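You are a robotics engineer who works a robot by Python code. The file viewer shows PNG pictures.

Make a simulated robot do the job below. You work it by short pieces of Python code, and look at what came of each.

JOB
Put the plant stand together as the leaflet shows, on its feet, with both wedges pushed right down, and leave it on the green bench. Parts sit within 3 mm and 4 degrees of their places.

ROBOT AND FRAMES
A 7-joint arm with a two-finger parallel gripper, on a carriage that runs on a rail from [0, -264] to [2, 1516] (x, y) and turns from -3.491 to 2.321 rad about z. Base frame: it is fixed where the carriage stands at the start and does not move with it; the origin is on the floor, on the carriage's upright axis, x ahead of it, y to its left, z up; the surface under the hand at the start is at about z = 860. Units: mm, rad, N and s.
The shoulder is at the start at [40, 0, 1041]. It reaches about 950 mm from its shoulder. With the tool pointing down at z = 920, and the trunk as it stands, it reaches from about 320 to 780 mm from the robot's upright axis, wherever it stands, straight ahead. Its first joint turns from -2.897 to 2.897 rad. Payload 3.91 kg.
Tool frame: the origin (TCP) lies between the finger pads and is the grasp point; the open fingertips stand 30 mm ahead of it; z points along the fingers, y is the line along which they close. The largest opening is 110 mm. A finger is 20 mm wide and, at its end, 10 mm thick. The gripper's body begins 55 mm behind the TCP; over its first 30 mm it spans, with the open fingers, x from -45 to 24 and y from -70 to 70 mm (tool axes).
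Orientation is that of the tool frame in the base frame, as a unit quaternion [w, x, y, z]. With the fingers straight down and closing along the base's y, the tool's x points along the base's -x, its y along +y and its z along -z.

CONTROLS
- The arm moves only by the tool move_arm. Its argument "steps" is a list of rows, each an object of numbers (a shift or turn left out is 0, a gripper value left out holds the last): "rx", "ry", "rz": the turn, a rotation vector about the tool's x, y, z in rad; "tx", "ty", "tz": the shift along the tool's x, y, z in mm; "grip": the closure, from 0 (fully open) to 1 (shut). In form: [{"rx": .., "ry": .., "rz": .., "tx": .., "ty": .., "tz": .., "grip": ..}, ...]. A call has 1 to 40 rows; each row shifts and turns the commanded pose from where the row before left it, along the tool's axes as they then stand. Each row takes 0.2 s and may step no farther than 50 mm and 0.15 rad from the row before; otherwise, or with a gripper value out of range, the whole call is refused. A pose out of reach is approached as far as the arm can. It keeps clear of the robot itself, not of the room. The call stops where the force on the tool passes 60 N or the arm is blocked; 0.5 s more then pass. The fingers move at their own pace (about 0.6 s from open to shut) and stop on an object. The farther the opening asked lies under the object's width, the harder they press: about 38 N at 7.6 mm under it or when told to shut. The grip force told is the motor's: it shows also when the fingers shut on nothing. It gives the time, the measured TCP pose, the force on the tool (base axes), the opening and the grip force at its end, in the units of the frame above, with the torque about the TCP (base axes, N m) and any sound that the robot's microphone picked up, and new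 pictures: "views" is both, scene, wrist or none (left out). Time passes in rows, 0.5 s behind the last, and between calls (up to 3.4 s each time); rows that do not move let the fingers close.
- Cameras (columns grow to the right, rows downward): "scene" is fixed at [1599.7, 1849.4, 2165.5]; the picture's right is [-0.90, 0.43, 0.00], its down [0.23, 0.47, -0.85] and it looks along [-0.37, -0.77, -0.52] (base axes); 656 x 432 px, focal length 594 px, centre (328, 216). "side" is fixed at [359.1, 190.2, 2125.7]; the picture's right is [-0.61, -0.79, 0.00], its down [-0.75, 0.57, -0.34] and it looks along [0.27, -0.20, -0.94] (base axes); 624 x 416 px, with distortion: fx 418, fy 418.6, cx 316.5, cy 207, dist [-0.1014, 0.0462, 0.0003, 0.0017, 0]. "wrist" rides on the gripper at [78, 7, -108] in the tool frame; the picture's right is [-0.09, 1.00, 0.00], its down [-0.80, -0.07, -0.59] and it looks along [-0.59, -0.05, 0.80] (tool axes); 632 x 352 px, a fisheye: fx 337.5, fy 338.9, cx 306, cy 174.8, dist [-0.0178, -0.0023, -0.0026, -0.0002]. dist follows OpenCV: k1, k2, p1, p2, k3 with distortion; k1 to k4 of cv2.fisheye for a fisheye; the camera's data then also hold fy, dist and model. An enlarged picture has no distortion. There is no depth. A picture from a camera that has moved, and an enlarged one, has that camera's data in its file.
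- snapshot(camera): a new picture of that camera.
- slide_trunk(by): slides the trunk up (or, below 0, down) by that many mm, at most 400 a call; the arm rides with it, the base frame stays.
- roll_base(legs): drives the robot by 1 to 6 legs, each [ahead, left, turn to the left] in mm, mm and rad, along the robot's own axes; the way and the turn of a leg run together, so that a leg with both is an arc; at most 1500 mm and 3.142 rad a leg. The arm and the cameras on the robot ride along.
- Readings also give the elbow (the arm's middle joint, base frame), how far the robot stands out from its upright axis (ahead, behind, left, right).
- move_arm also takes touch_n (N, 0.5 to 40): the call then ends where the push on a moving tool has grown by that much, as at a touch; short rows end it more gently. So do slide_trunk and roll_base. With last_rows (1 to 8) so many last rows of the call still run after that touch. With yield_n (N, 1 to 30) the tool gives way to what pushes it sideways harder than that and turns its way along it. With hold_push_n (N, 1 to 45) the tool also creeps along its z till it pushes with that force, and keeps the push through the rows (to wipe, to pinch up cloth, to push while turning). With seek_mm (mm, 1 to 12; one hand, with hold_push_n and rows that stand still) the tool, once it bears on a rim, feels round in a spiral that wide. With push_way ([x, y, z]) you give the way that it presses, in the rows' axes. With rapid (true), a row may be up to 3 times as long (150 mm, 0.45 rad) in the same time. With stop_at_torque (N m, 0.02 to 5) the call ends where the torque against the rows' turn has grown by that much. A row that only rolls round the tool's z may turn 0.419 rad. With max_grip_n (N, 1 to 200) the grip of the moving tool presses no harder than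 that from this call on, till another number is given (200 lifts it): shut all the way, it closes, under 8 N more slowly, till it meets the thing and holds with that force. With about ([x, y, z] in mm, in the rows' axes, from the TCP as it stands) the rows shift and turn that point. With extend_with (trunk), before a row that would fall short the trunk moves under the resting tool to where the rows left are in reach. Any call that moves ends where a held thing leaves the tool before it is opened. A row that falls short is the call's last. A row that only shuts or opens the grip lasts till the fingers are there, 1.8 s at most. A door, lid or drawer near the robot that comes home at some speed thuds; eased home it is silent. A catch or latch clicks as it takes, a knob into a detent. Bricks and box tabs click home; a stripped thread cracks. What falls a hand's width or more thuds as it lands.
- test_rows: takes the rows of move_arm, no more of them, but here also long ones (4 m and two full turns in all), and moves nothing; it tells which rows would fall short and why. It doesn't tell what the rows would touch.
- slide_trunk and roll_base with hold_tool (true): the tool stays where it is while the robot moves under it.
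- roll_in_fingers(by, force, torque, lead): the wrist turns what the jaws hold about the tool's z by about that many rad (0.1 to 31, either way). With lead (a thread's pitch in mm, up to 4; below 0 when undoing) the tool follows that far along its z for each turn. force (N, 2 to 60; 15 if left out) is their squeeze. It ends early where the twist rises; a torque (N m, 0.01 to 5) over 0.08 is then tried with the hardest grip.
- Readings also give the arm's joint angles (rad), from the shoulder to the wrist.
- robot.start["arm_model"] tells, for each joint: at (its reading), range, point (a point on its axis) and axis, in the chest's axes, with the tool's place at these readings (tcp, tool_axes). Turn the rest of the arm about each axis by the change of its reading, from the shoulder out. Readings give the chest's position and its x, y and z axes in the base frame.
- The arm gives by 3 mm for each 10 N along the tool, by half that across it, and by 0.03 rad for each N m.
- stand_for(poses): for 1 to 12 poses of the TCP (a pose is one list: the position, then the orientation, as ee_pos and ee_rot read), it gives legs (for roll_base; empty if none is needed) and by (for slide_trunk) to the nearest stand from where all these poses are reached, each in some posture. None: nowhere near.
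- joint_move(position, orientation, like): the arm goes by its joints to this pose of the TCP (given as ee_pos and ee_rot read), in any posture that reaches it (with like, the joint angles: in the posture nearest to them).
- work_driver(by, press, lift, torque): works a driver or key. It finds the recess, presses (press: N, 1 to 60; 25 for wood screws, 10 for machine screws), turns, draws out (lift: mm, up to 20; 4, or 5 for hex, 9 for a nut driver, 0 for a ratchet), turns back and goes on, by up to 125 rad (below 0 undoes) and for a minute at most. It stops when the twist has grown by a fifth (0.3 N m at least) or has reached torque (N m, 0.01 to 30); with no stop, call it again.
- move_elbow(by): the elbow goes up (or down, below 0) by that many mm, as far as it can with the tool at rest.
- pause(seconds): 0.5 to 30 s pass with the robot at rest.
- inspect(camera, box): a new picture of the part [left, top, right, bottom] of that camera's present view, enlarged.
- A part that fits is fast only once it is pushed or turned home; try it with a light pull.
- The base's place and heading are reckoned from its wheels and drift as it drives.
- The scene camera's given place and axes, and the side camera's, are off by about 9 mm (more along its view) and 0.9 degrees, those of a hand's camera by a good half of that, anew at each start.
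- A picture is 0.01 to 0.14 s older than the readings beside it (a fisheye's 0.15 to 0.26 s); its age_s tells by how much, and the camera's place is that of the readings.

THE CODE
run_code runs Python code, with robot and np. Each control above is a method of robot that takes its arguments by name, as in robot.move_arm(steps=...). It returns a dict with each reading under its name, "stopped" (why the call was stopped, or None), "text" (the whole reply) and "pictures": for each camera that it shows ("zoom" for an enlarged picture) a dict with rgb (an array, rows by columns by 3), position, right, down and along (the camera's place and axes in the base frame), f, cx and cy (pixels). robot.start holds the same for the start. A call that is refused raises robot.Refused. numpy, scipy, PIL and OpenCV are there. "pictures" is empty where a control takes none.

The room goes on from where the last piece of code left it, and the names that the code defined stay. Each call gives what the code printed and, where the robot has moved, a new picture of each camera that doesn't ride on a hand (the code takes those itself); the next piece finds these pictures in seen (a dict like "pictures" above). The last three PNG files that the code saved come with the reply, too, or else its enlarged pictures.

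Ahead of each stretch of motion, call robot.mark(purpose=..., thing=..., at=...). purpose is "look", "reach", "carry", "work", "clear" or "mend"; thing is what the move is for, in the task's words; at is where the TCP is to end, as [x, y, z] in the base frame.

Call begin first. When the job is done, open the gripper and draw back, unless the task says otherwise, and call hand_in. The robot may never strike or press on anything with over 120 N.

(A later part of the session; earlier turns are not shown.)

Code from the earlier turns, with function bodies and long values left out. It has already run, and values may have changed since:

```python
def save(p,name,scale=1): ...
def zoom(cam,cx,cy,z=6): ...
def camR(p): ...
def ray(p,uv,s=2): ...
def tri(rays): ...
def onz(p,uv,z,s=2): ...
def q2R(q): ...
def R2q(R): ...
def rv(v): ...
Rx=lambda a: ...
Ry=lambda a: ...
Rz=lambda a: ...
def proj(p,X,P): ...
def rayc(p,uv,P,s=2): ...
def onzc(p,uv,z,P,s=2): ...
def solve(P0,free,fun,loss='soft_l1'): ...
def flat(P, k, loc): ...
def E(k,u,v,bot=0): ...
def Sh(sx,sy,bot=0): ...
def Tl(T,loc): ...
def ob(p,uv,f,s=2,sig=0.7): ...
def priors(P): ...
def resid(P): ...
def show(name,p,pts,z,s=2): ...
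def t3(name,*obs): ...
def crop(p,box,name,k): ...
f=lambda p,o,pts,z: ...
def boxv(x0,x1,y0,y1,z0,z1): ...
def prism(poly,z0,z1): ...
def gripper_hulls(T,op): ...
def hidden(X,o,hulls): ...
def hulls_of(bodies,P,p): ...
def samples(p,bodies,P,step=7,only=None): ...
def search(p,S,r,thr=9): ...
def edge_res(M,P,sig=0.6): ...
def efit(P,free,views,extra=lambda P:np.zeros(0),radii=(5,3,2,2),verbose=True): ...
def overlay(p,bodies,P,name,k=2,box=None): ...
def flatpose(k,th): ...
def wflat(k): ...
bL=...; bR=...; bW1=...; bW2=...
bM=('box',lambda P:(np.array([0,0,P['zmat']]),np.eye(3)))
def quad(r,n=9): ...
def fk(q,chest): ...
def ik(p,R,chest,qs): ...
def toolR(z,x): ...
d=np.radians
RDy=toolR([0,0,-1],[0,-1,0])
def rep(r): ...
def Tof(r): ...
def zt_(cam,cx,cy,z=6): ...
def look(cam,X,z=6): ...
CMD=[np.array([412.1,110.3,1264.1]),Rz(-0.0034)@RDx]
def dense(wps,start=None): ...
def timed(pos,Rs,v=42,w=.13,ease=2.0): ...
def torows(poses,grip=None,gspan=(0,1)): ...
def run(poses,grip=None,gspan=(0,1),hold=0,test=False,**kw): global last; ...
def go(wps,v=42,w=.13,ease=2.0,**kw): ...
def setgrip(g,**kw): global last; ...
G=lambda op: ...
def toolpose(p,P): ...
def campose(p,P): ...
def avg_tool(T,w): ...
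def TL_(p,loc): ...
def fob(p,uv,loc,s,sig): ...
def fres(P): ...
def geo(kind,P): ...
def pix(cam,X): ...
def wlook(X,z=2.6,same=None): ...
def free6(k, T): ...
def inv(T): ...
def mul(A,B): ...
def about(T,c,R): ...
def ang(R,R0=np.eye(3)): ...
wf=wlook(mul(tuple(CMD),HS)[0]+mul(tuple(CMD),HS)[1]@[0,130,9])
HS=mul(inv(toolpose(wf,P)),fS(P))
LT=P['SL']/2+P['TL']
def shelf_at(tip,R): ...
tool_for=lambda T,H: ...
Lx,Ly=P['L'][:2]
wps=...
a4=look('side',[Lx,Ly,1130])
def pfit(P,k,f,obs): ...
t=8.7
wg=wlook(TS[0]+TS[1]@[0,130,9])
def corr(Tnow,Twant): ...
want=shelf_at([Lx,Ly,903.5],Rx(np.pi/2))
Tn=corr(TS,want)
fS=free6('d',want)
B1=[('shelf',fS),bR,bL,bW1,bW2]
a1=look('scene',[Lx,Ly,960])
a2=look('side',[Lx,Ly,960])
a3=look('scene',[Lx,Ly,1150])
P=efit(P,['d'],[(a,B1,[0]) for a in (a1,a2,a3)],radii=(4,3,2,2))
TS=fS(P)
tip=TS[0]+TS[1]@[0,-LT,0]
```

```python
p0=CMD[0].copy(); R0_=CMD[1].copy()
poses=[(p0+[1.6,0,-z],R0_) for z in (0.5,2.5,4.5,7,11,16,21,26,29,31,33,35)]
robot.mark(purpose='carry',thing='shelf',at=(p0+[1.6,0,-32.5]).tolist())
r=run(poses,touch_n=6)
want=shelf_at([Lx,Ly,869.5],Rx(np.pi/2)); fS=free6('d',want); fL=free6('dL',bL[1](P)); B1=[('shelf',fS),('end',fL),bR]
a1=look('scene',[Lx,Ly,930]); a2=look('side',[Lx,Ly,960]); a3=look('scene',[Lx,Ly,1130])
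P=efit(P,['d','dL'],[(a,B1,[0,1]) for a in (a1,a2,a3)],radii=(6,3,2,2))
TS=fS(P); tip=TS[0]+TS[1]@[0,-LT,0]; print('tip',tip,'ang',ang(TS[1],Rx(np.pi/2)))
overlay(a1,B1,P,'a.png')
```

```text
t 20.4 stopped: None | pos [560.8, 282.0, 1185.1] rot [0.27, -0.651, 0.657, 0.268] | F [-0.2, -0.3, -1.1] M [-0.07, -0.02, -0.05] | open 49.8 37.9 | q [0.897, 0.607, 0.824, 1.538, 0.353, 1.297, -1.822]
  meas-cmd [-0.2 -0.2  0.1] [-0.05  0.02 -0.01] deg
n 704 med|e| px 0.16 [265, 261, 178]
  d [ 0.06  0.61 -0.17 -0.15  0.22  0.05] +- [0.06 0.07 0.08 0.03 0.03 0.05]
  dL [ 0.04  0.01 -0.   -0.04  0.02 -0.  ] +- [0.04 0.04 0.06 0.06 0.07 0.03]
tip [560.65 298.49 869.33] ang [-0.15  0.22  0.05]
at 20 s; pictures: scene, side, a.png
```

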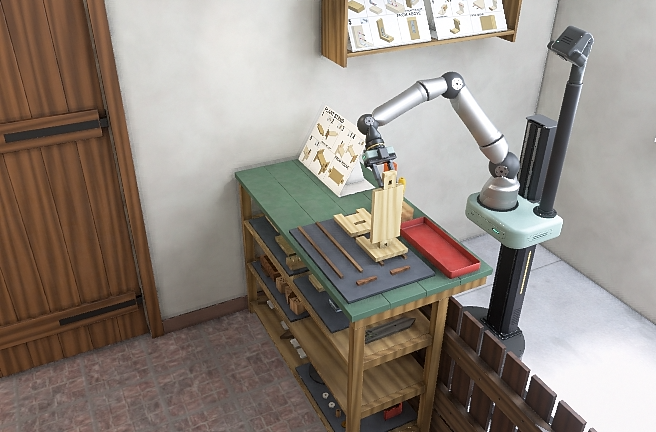

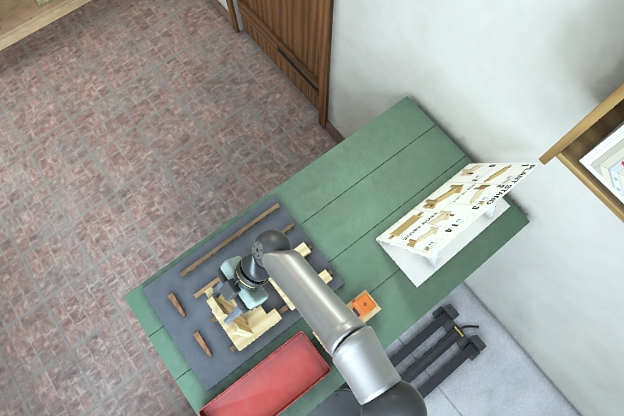

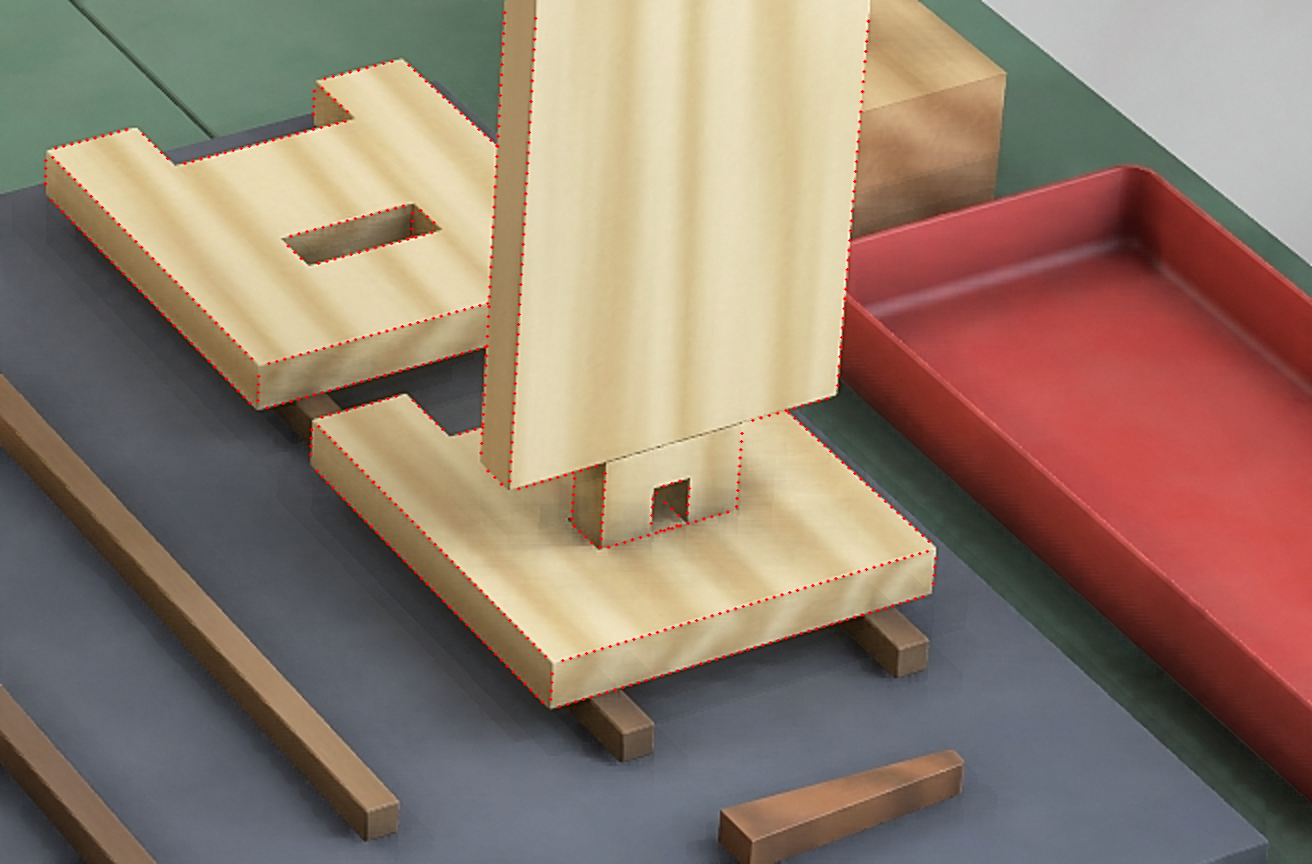

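```python
robot.mark(purpose='clear',thing='shelf',at=(CMD[0]-45*CMD[1][:,2]).tolist())
setgrip(G(68))
gR=np.array([P['R'][0]+52.5,P['R'][1]-94.2+14,P['ztop']-20+30])
pb=CMD[0]-48*CMD[1][:,2]; Rb=CMD[1].copy()
wps=[(pb,Rb),([590,125,1135],Rx(d(22))@RDy),(gR+[0,6,85],RDy),(gR+[0,0,45],RDy)]
robot.mark(purpose='reach',thing='first end',at=wps[-1][0].tolist())
r=go(wps,v=40,grip=G(58),gspan=(.5,1))
a1=look('scene',[Lx,Ly,930]); a2=look('side',[Lx,Ly,1000]); a3=look('scene',[Lx,Ly,1130]); a4=look('side',[Lx,Ly,1180])
P=efit(P,['d'],[(a,B1,[0]) for a in (a1,a2,a3,a4)],radii=(6,3,2,2))
TS=fS(P); print('top tip',TS[0]+TS[1]@[0,LT,0],'ang',ang(TS[1],Rx(np.pi/2)))
wh=wlook([600,50,899],2.2); P=efit(P,[wh['ep']],[(wh,B1+[bM],[1,2,3])],lambda P:P[wh['ep']]/3,radii=(16,9,5,3)); print(toolpose(wh,P)[0],CMD[0],ang(toolpose(wh,P)[1],CMD[1]))
overlay(a4,B1,P,'a.png'); overlay(wh,B1,P,'b.png')
```

```text
t 21.0 stopped: None | pos [560.9, 281.9, 1184.5] rot [0.27, -0.651, 0.657, 0.268] | F [0.5, -0.3, 0.7] M [0.0, 0.05, -0.01] | open 67.7 0.1 | q [0.897, 0.609, 0.824, 1.539, 0.353, 1.295, -1.824]
t 24.3 stopped: None | pos [613.3, 31.6, 954.3] rot [-0.001, 0.709, -0.705, 0.0] | F [0.1, 0.3, -0.3] M [0.02, 0.0, -0.01] | open 57.7 0.1 | q [0.686, 0.949, 0.382, 1.264, -0.37, 0.995, -1.819]
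  meas-cmd [-0.4 -1.5 -0.1] [ 0.08 -0.08  0.32] deg
n 636 med|e| px 0.26 [126, 160, 188, 162]
  d [-0.64 -0.27 -0.28  0.11  0.01 -0.05] +- [0.04 0.03 0.07 0.01 0.02 0.03]
top tip [ 560.66  297.72 1213.33] ang [ 0.11  0.01 -0.05]
n 234 med|e| px 0.15 [234]
  e6 [ 1.72 -2.12 -0.69  0.19  0.11  0.07] +- [0.18 0.13 0.25 0.11 0.15 0.06]
[615.6   29.4  953.43] [613.74  33.14 954.35] [ 0.29 -0.03  0.29]
at 24 s; pictures: scene, side, a.png, b.png
```

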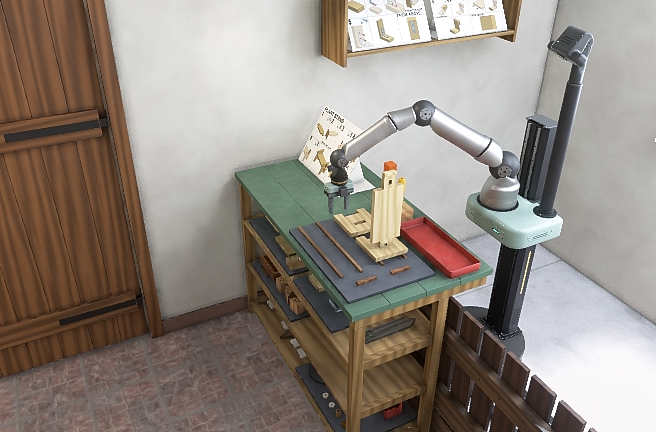

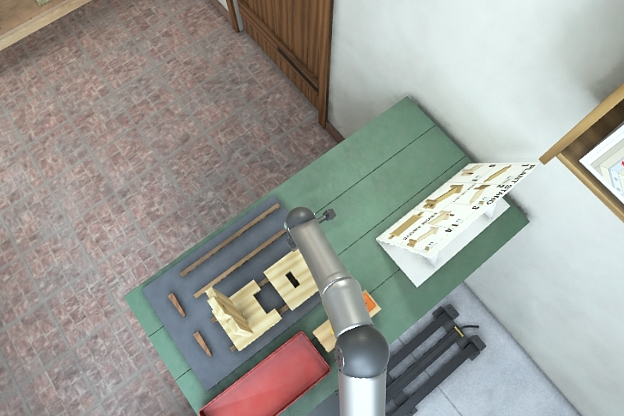

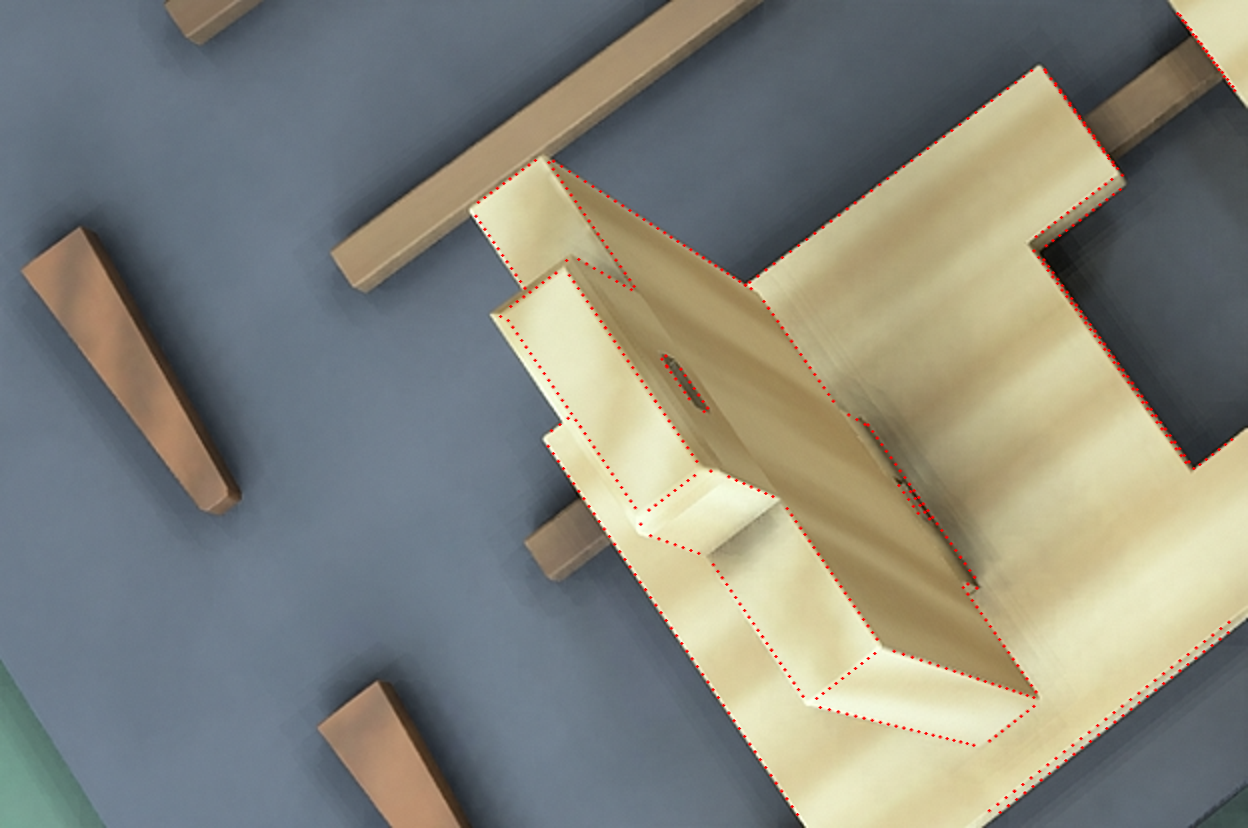

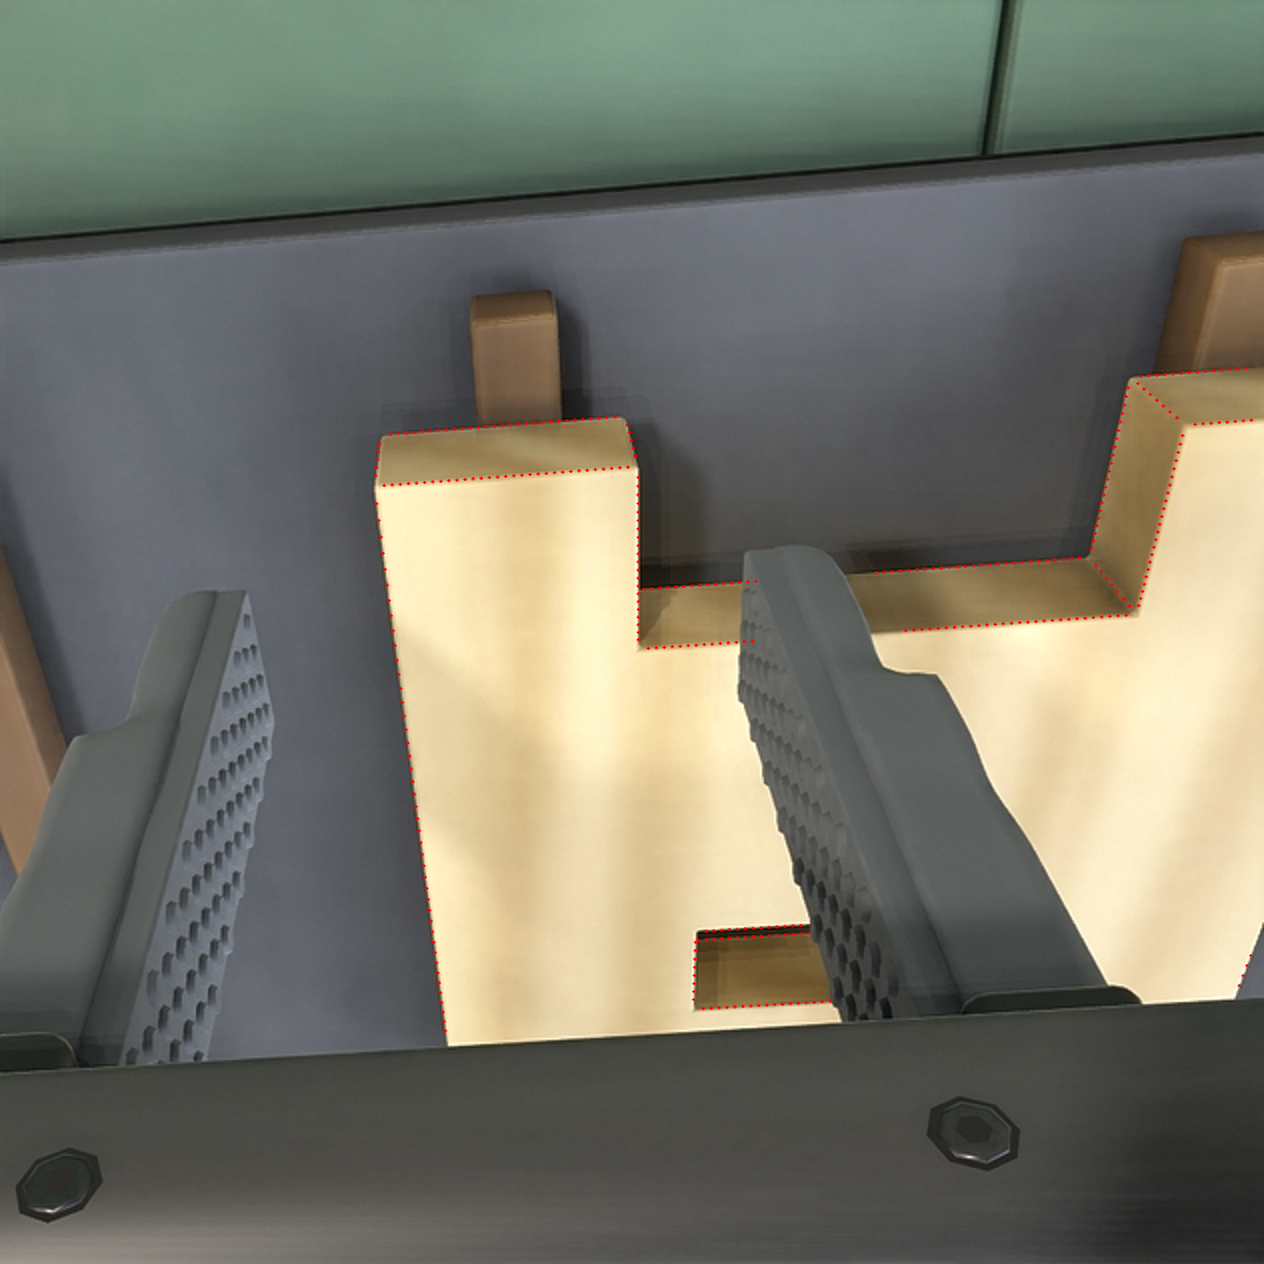

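```python
CMD[:]=list(toolpose(wh,P)); Ttower=TS
robot.mark(purpose='reach',thing='first end',at=gR.tolist())
go([(gR+[0,0,22],RDy),(gR,RDy)],v=18,ease=1)
setgrip(1)
wi=wlook([600,50,899],2.2); fR=free6('dR',bR[1](P))
P=efit(P,[wi['ep']],[(wi,[bR,bM],[0,1])],lambda P:P[wi['ep']]/3,radii=(12,7,4,3)); print(toolpose(wi,P)[0],CMD[0],ang(toolpose(wi,P)[1],CMD[1]))
HR=mul(inv(toolpose(wi,P)),bR[1](P)); CMD[:]=list(toolpose(wi,P))
top=Ttower[0]+Ttower[1]@[0,LT,0]
wantR=(top+[0,0,9+12],np.eye(3)); Te=tool_for(wantR,HR); print(Te[0])
c=CMD[0]
wps=[(c+[0,0,35],CMD[1]),([c[0],68,1130],Te[1]),([c[0],115,1258],Te[1]),([Te[0][0],195,1268],Te[1]),Te]
robot.mark(purpose='carry',thing='first end',at=Te[0].tolist())
r=go(wps,v=38,hold=2)
fR=free6('dR',wantR); fS=free6('d',Ttower); B2=[('shelf',fS),('end',fR),bL]
a1=look('scene',top+[0,-15,0]); a2=look('side',top+[0,-15,20],5)
overlay(a1,B2,P,'a.png'); overlay(a2,B2,P,'b.png')
```

```text
t 25.5 stopped: None | pos [613.8, 36.8, 908.5] rot [-0.003, -0.705, 0.709, -0.002] | F [0.2, -0.9, -0.3] M [0.0, 0.01, 0.0] | open 57.7 0.0 | q [0.663, 1.009, 0.356, 1.281, -0.389, 0.916, -1.784]
  meas-cmd [ 0.1  3.7 -0.9] [-0.41  0.08 -0.32] deg
t 26.4 stopped: None | pos [613.6, 36.9, 908.4] rot [-0.003, -0.705, 0.709, -0.002] | F [0.0, 0.3, -0.3] M [0.0, -0.07, -0.02] | open 34.5 38.5 | q [0.663, 1.009, 0.356, 1.283, -0.391, 0.916, -1.784]
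n 167 med|e| px 0.28 [167]
  e7 [-0.57 -1.95 -0.21  0.33 -0.13 -0.02] +- [0.1  0.19 0.32 0.27 0.2  0.1 ]
[613.43  34.67 908.28] [613.74  33.14 909.35] [-0.01 -0.05 -0.36]
[ 612.88  219.08 1251.88]
t 28.3 stopped: stopped in row 8: the held thing left the tool; the commanded pose is now the measured one | pos [612.3, 58.4, 1091.4] rot [-0.002, -0.705, 0.71, -0.004] | F [-0.3, 0.2, 0.6] M [-0.04, -0.03, -0.05] | open 0.1 29.8 | q [0.663, 0.754, 0.415, 1.225, -0.307, 1.218, -1.806]
t: 28.3
ee_pos: [612.3, 58.4, 1091.4]
ee_rot: [-0.002, -0.705, 0.71, -0.004]
ft_force: [-0.3, 0.2, 0.6]
wrist_torque: [-0.04, -0.03, -0.05]
opening: 0.1
gripper_force: 29.8
joint angles: [0.663, 0.754, 0.415, 1.225, -0.307, 1.218, -1.806]
elbow: [274.5, 156.1, 1384.9]
joints allow a turn about the tool's z of: [5.411, -1.396]
trunk travel left (down, up): [-578.0, 12.0]
robot x, y, heading: [1.2, 318.3, 0.008]
stands out: [667.0, 209.0, 1408.0, 793.0]
chest position: [0.0, 318.0, 1131.5]
chest axes: [[1.0, 0.0034, 0.0006], [-0.0034, 1.0, -0.0004], [-0.0006, 0.0004, 1.0]]
stopped in row 8: the held thing left the tool; the commanded pose is now the measured one
  meas-cmd [0. 0. 0.] [0. 0. 0.] deg
at 28 s; pictures: scene, side, a.png, b.png
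```

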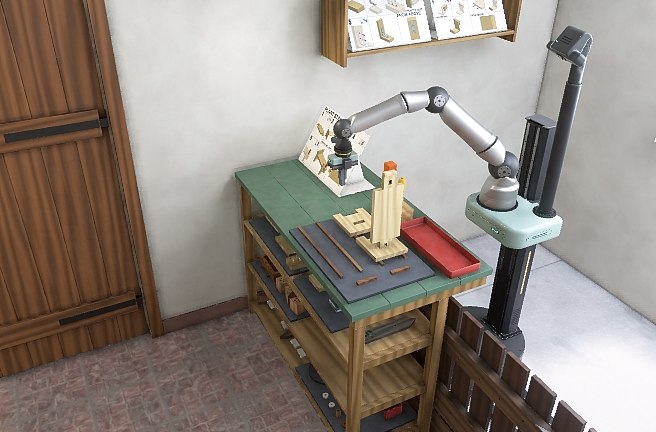

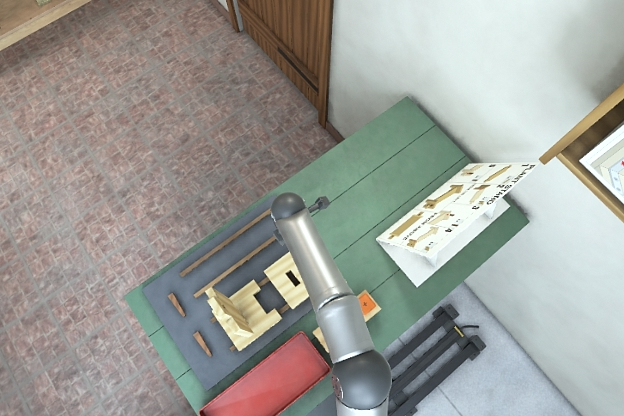

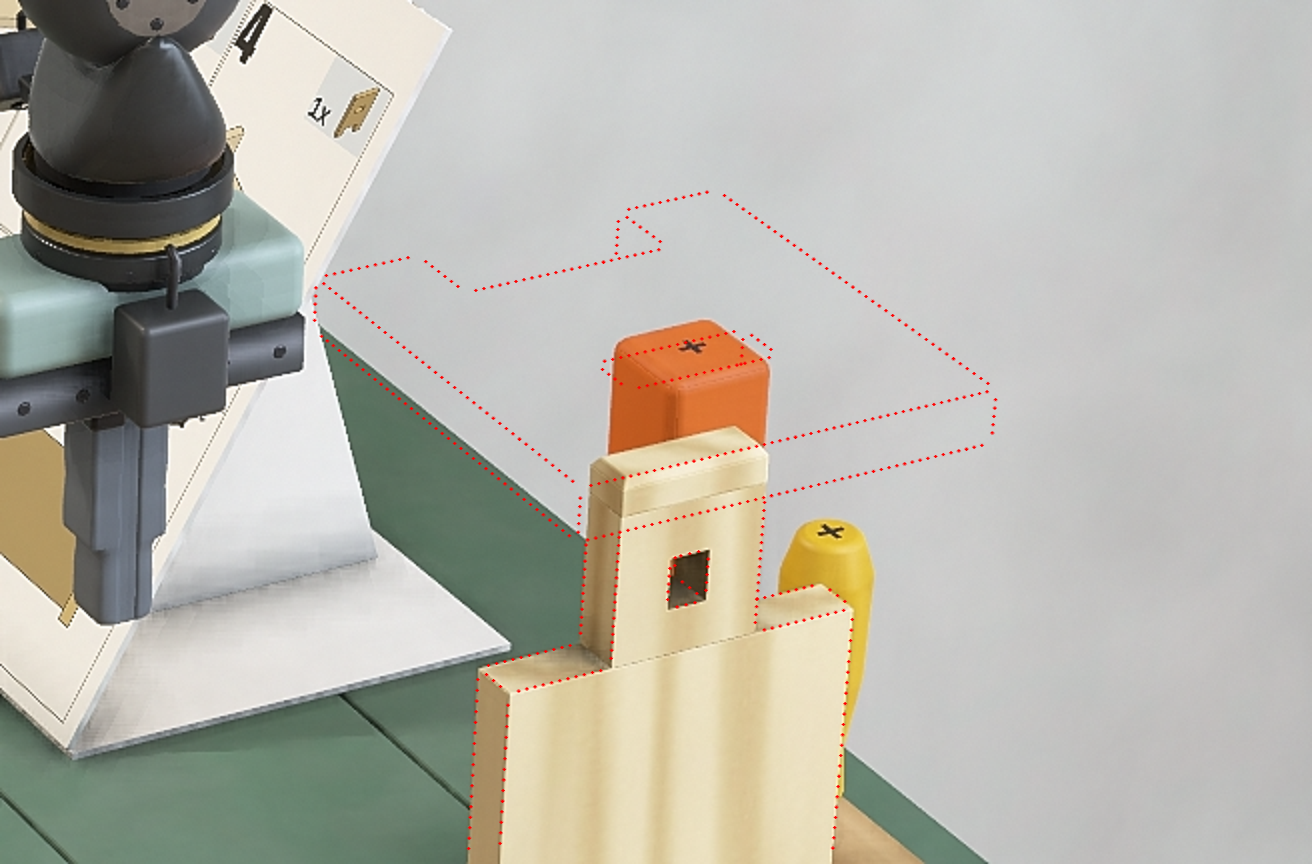

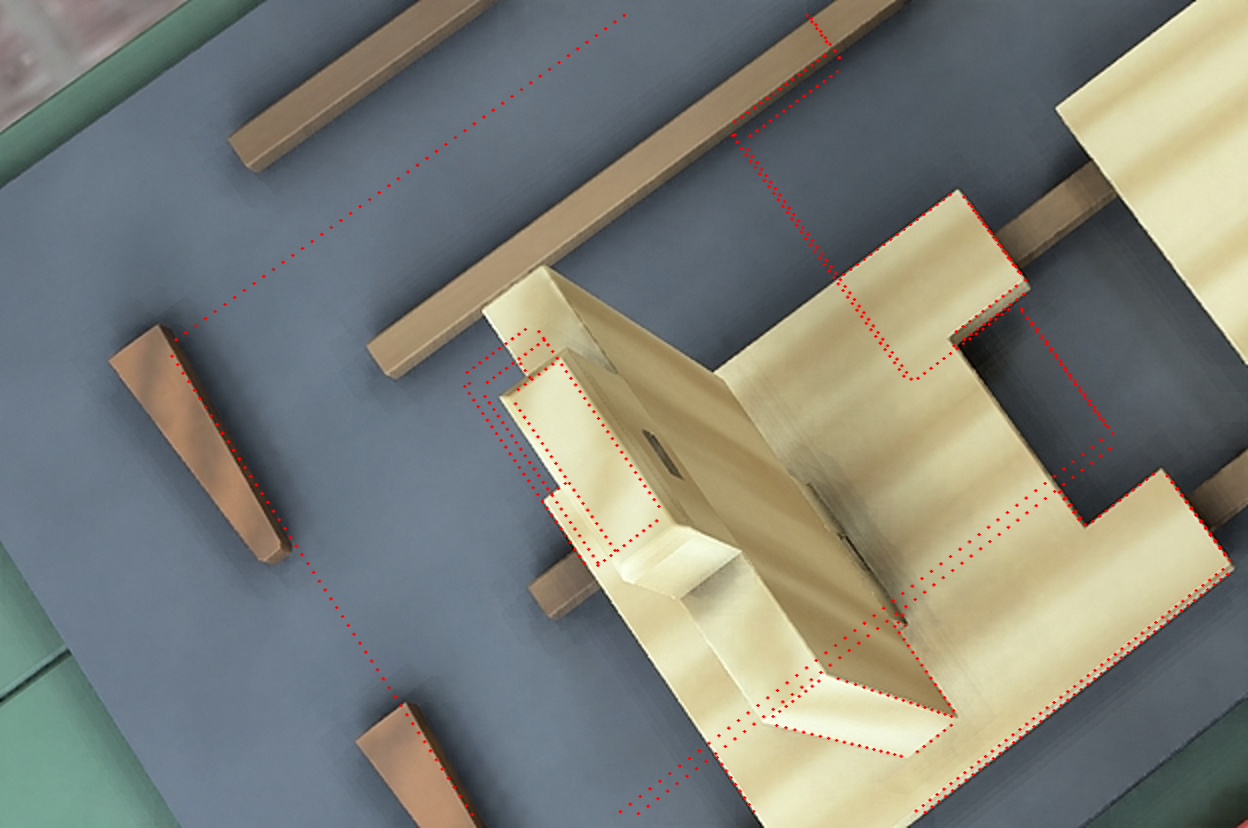

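```python
R0pose=bR[1](P); fR=free6('dR',R0pose); B2=[('shelf',fS),('end',fR),bL]
a1=look('scene',[561,100,900]); a2=look('side',[561,100,900]); wj=wlook([590,110,899],2)
overlay(a1,B2,P,'a.png'); overlay(a2,B2,P,'b.png'); overlay(wi,B2,P,'c.png')
P=efit(P,['dR'],[(a,B2,[1]) for a in (a1,a2)],radii=(10,6,3,2))
```

```text
n 231 med|e| px 0.04 [144, 87]
  dR [ 2.47 -2.85 -0.   -0.03  0.04  0.44] +- [0.03 0.07 0.07 0.06 0.07 0.05]
at 28 s; pictures: a.png, b.png, c.png
```

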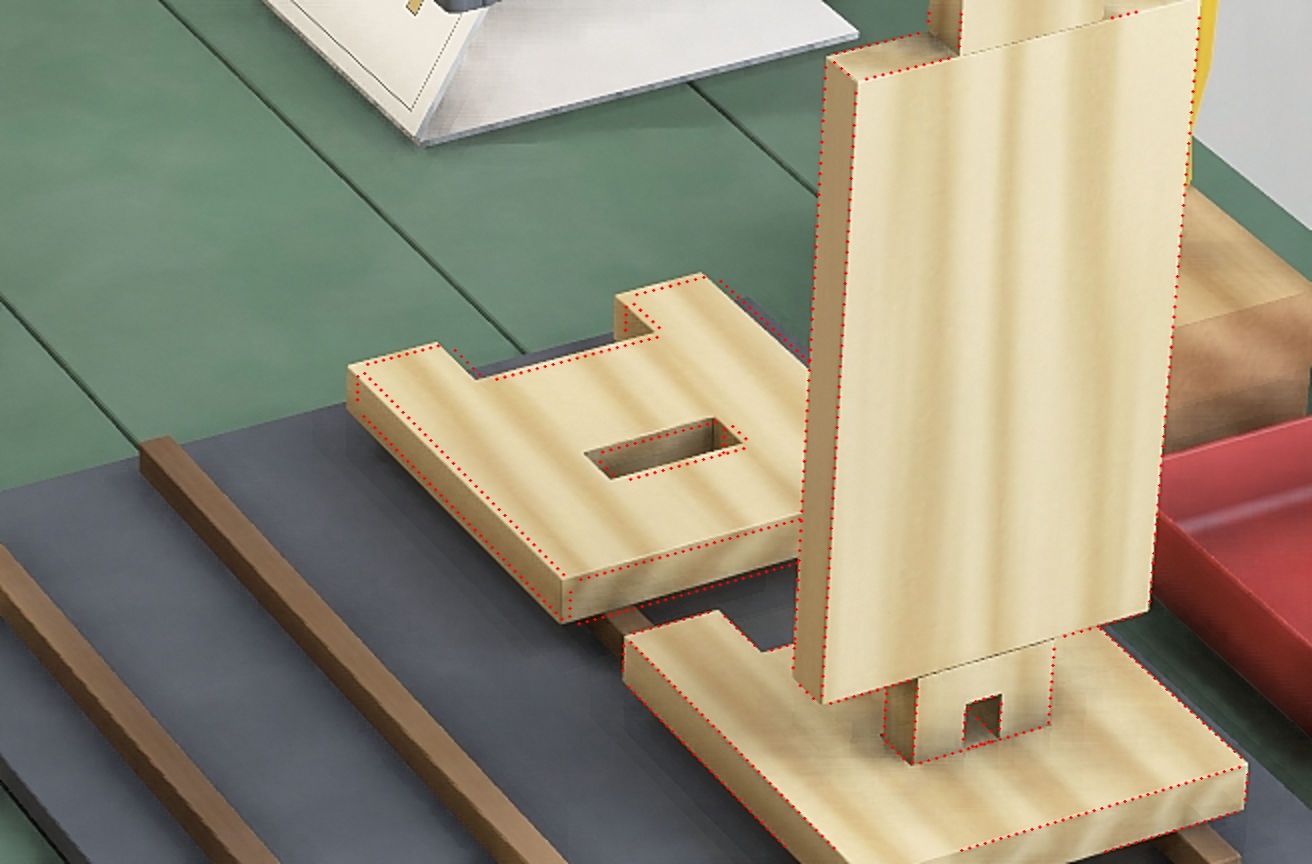

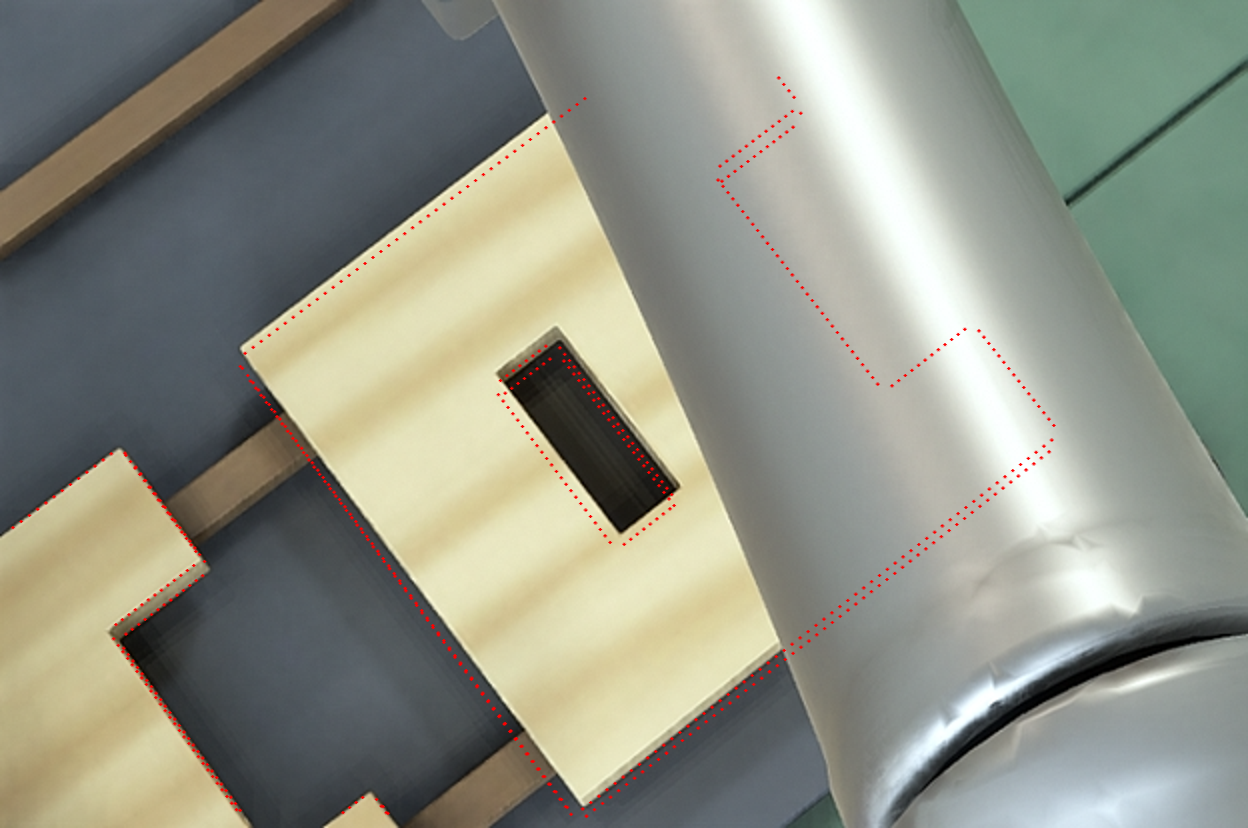

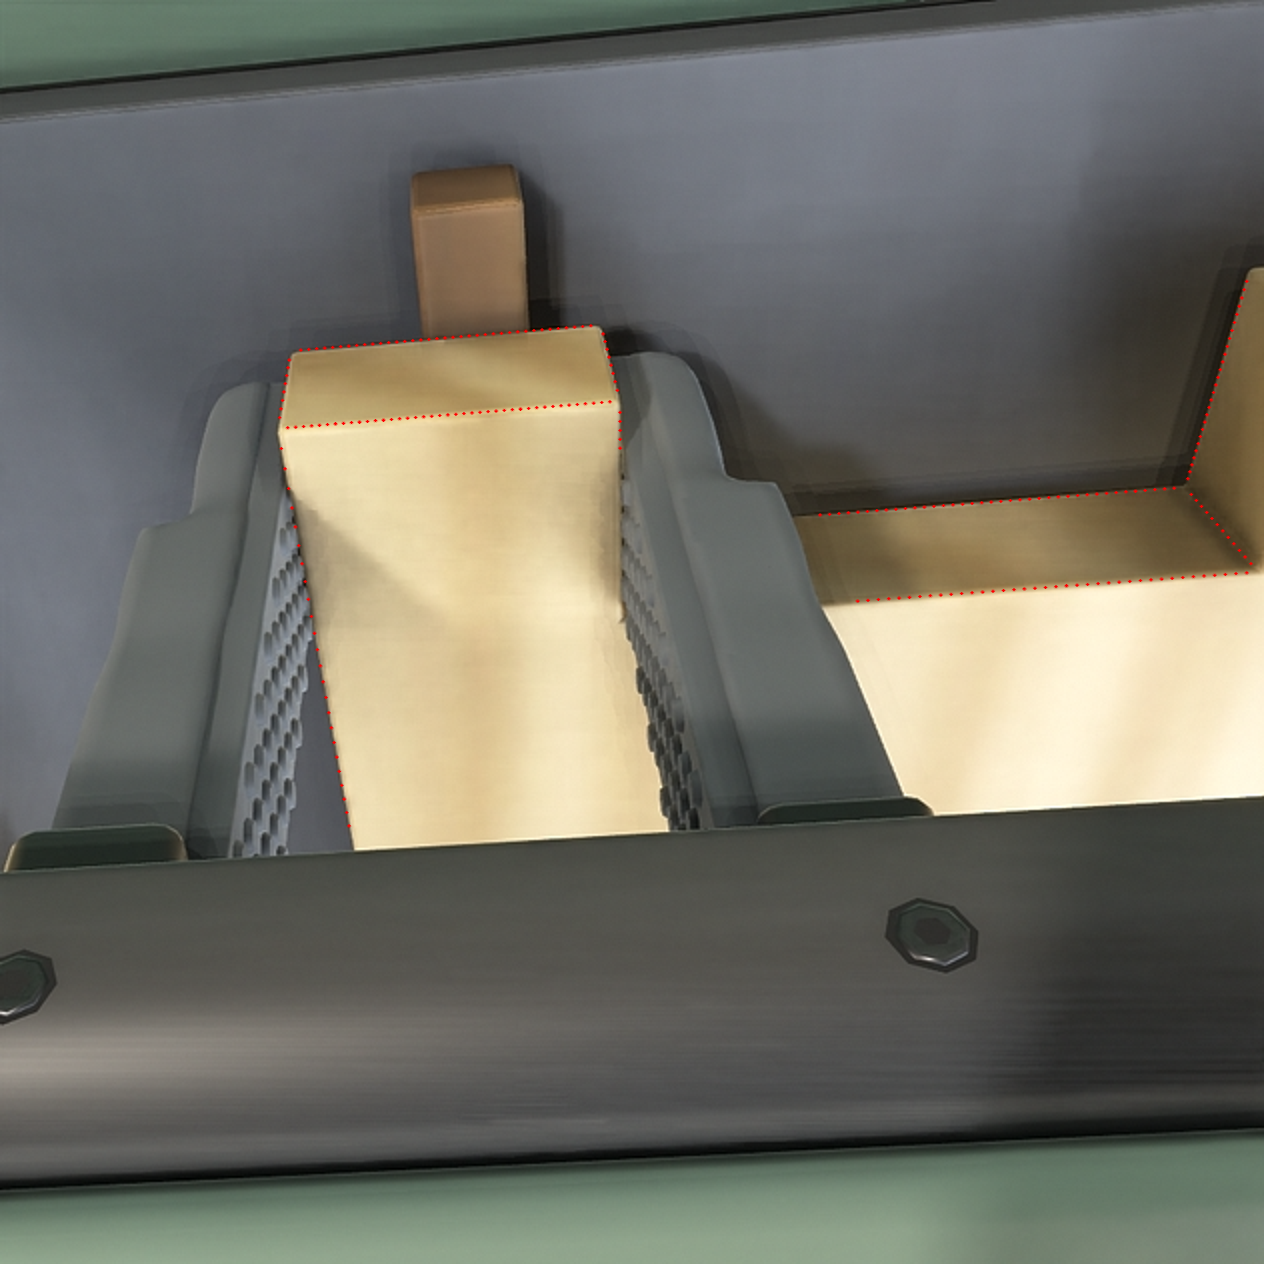

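```python
TR=fR(P); TR=(np.array([TR[0][0],TR[0][1],R0pose[0][2]]),Rz(d(ang(TR[1])[2]))); bR2=('end',lambda P:TR)
P=efit(P,[wj['ep']],[(wj,[bR2,bM,bL],[0,1,2])],lambda P:P[wj['ep']]/3,radii=(12,7,4,3)); print(toolpose(wj,P)[0],CMD[0],ang(toolpose(wj,P)[1],CMD[1]))
CMD[:]=list(toolpose(wj,P))
gR=TR[0]+TR[1]@[52.5,-94.2+15.5,0]; gR[2]=P['zmat']+3+30; RR=TR[1]@RDy; print(gR)
robot.mark(purpose='mend',thing='first end',at=gR.tolist())
go([(gR+[0,3,90],RR),(gR+[0,0,36],RR)],v=36,grip=G(56))
wk=wlook([600,50,899],2.2); P=efit(P,[wk['ep']],[(wk,[bR2,bM])],lambda P:P[wk['ep']]/3,radii=(12,7,4,3)); print(toolpose(wk,P)[0],CMD[0],ang(toolpose(wk,P)[1],CMD[1]))
CMD[:]=list(toolpose(wk,P))
go([(gR+[0,0,24],RR),(gR,RR)],v=14,ease=1,hold=2)
setgrip(1)
wl=wlook([600,50,899],2.2); P=efit(P,[wl['ep']],[(wl,[bR2,bM])],lambda P:P[wl['ep']]/3,radii=(12,7,4,3)); print(toolpose(wl,P)[0],CMD[0],ang(toolpose(wl,P)[1],CMD[1]))
HR=mul(inv(toolpose(wl,P)),TR); CMD[:]=list(toolpose(wl,P))
r=go([(CMD[0]+[0,0,6],CMD[1])],v=2,ease=0,hold=4)
wm=wlook([600,50,905],2.2); fR=free6('dR',mul(toolpose(wm,P),HR))
P=efit(P,['dR'],[(wm,[('end',fR)])],lambda P:P['dR']/10,radii=(12,7,4,3))
a1=look('scene',[561,100,900]); overlay(a1,[bR2],P,'a.png'); overlay(wl,[bR2],P,'b.png'); overlay(wm,[('end',fR)],P,'c.png')
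```

```text
n 350 med|e| px 0.13 [350]
  e8 [-0.13 -2.22 -3.24  0.29  0.4   0.02] +- [0.52 0.37 0.35 0.11 0.15 0.04]
[ 613.27   56.16 1087.98] [ 612.3   58.4 1091.4] [0.35 0.42 0.06]
[616.79  32.18 902.36]
t 30.2 stopped: None | pos [617.8, 33.8, 942.6] rot [0.003, 0.708, -0.706, 0.004] | F [0.4, -0.7, 0.5] M [0.03, -0.01, 0.01] | open 56.2 0.1 | q [0.663, 0.967, 0.358, 1.257, -0.365, 0.974, -1.813]
  meas-cmd [1.  1.6 4.2] [-0.57 -0.08 -0.26] deg
n 213 med|e| px 0.15 [213]
  e9 [ 0.98 -2.41 -0.75  0.4   0.04  0.11] +- [0.16 0.2  0.25 0.18 0.17 0.06]
[618.98  30.78 941.62] [616.79  32.18 938.36] [-0.04 -0.07 -0.15]
t 31.5 stopped: None | pos [616.6, 34.5, 901.1] rot [0.002, 0.711, -0.703, 0.003] | F [-0.2, 1.0, 0.0] M [-0.02, -0.01, 0.0] | open 56.2 0.1 | q [0.656, 1.023, 0.344, 1.269, -0.382, 0.908, -1.81]
  meas-cmd [-0.2  2.3 -1.3] [-0.4  -0.08  0.23] deg
t 32.3 stopped: None | pos [616.6, 34.3, 901.1] rot [0.002, 0.711, -0.703, 0.003] | F [-0.1, -0.3, 0.6] M [0.16, -0.09, 0.03] | open 34.6 38.2 | q [0.656, 1.023, 0.344, 1.269, -0.382, 0.908, -1.81]
n 169 med|e| px 0.27 [169]
  e10 [ 0.02 -2.11  0.48  0.16 -0.02  0.13] +- [0.06 0.17 0.3  0.25 0.17 0.1 ]
[616.47  32.55 901.76] [616.79  32.18 902.36] [-0.26 -0.18  0.37]
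t 34.0 stopped: None | pos [616.5, 34.1, 907.4] rot [0.002, 0.711, -0.703, 0.006] | F [0.0, -0.1, -0.7] M [-0.11, -0.06, 0.03] | open 34.6 38.1 | q [0.656, 1.012, 0.344, 1.272, -0.382, 0.911, -1.81]
  meas-cmd [ 0.   1.6 -0.4] [-0.39 -0.15 -0.14] deg
n 150 med|e| px 0.23 [150]
  dR [-0.16  0.13  0.01  0.12  0.13  0.08] +- [0.16 0.15 0.45 0.28 0.17 0.11]
at 34 s; pictures: scene, side, a.png, b.png, c.png
```

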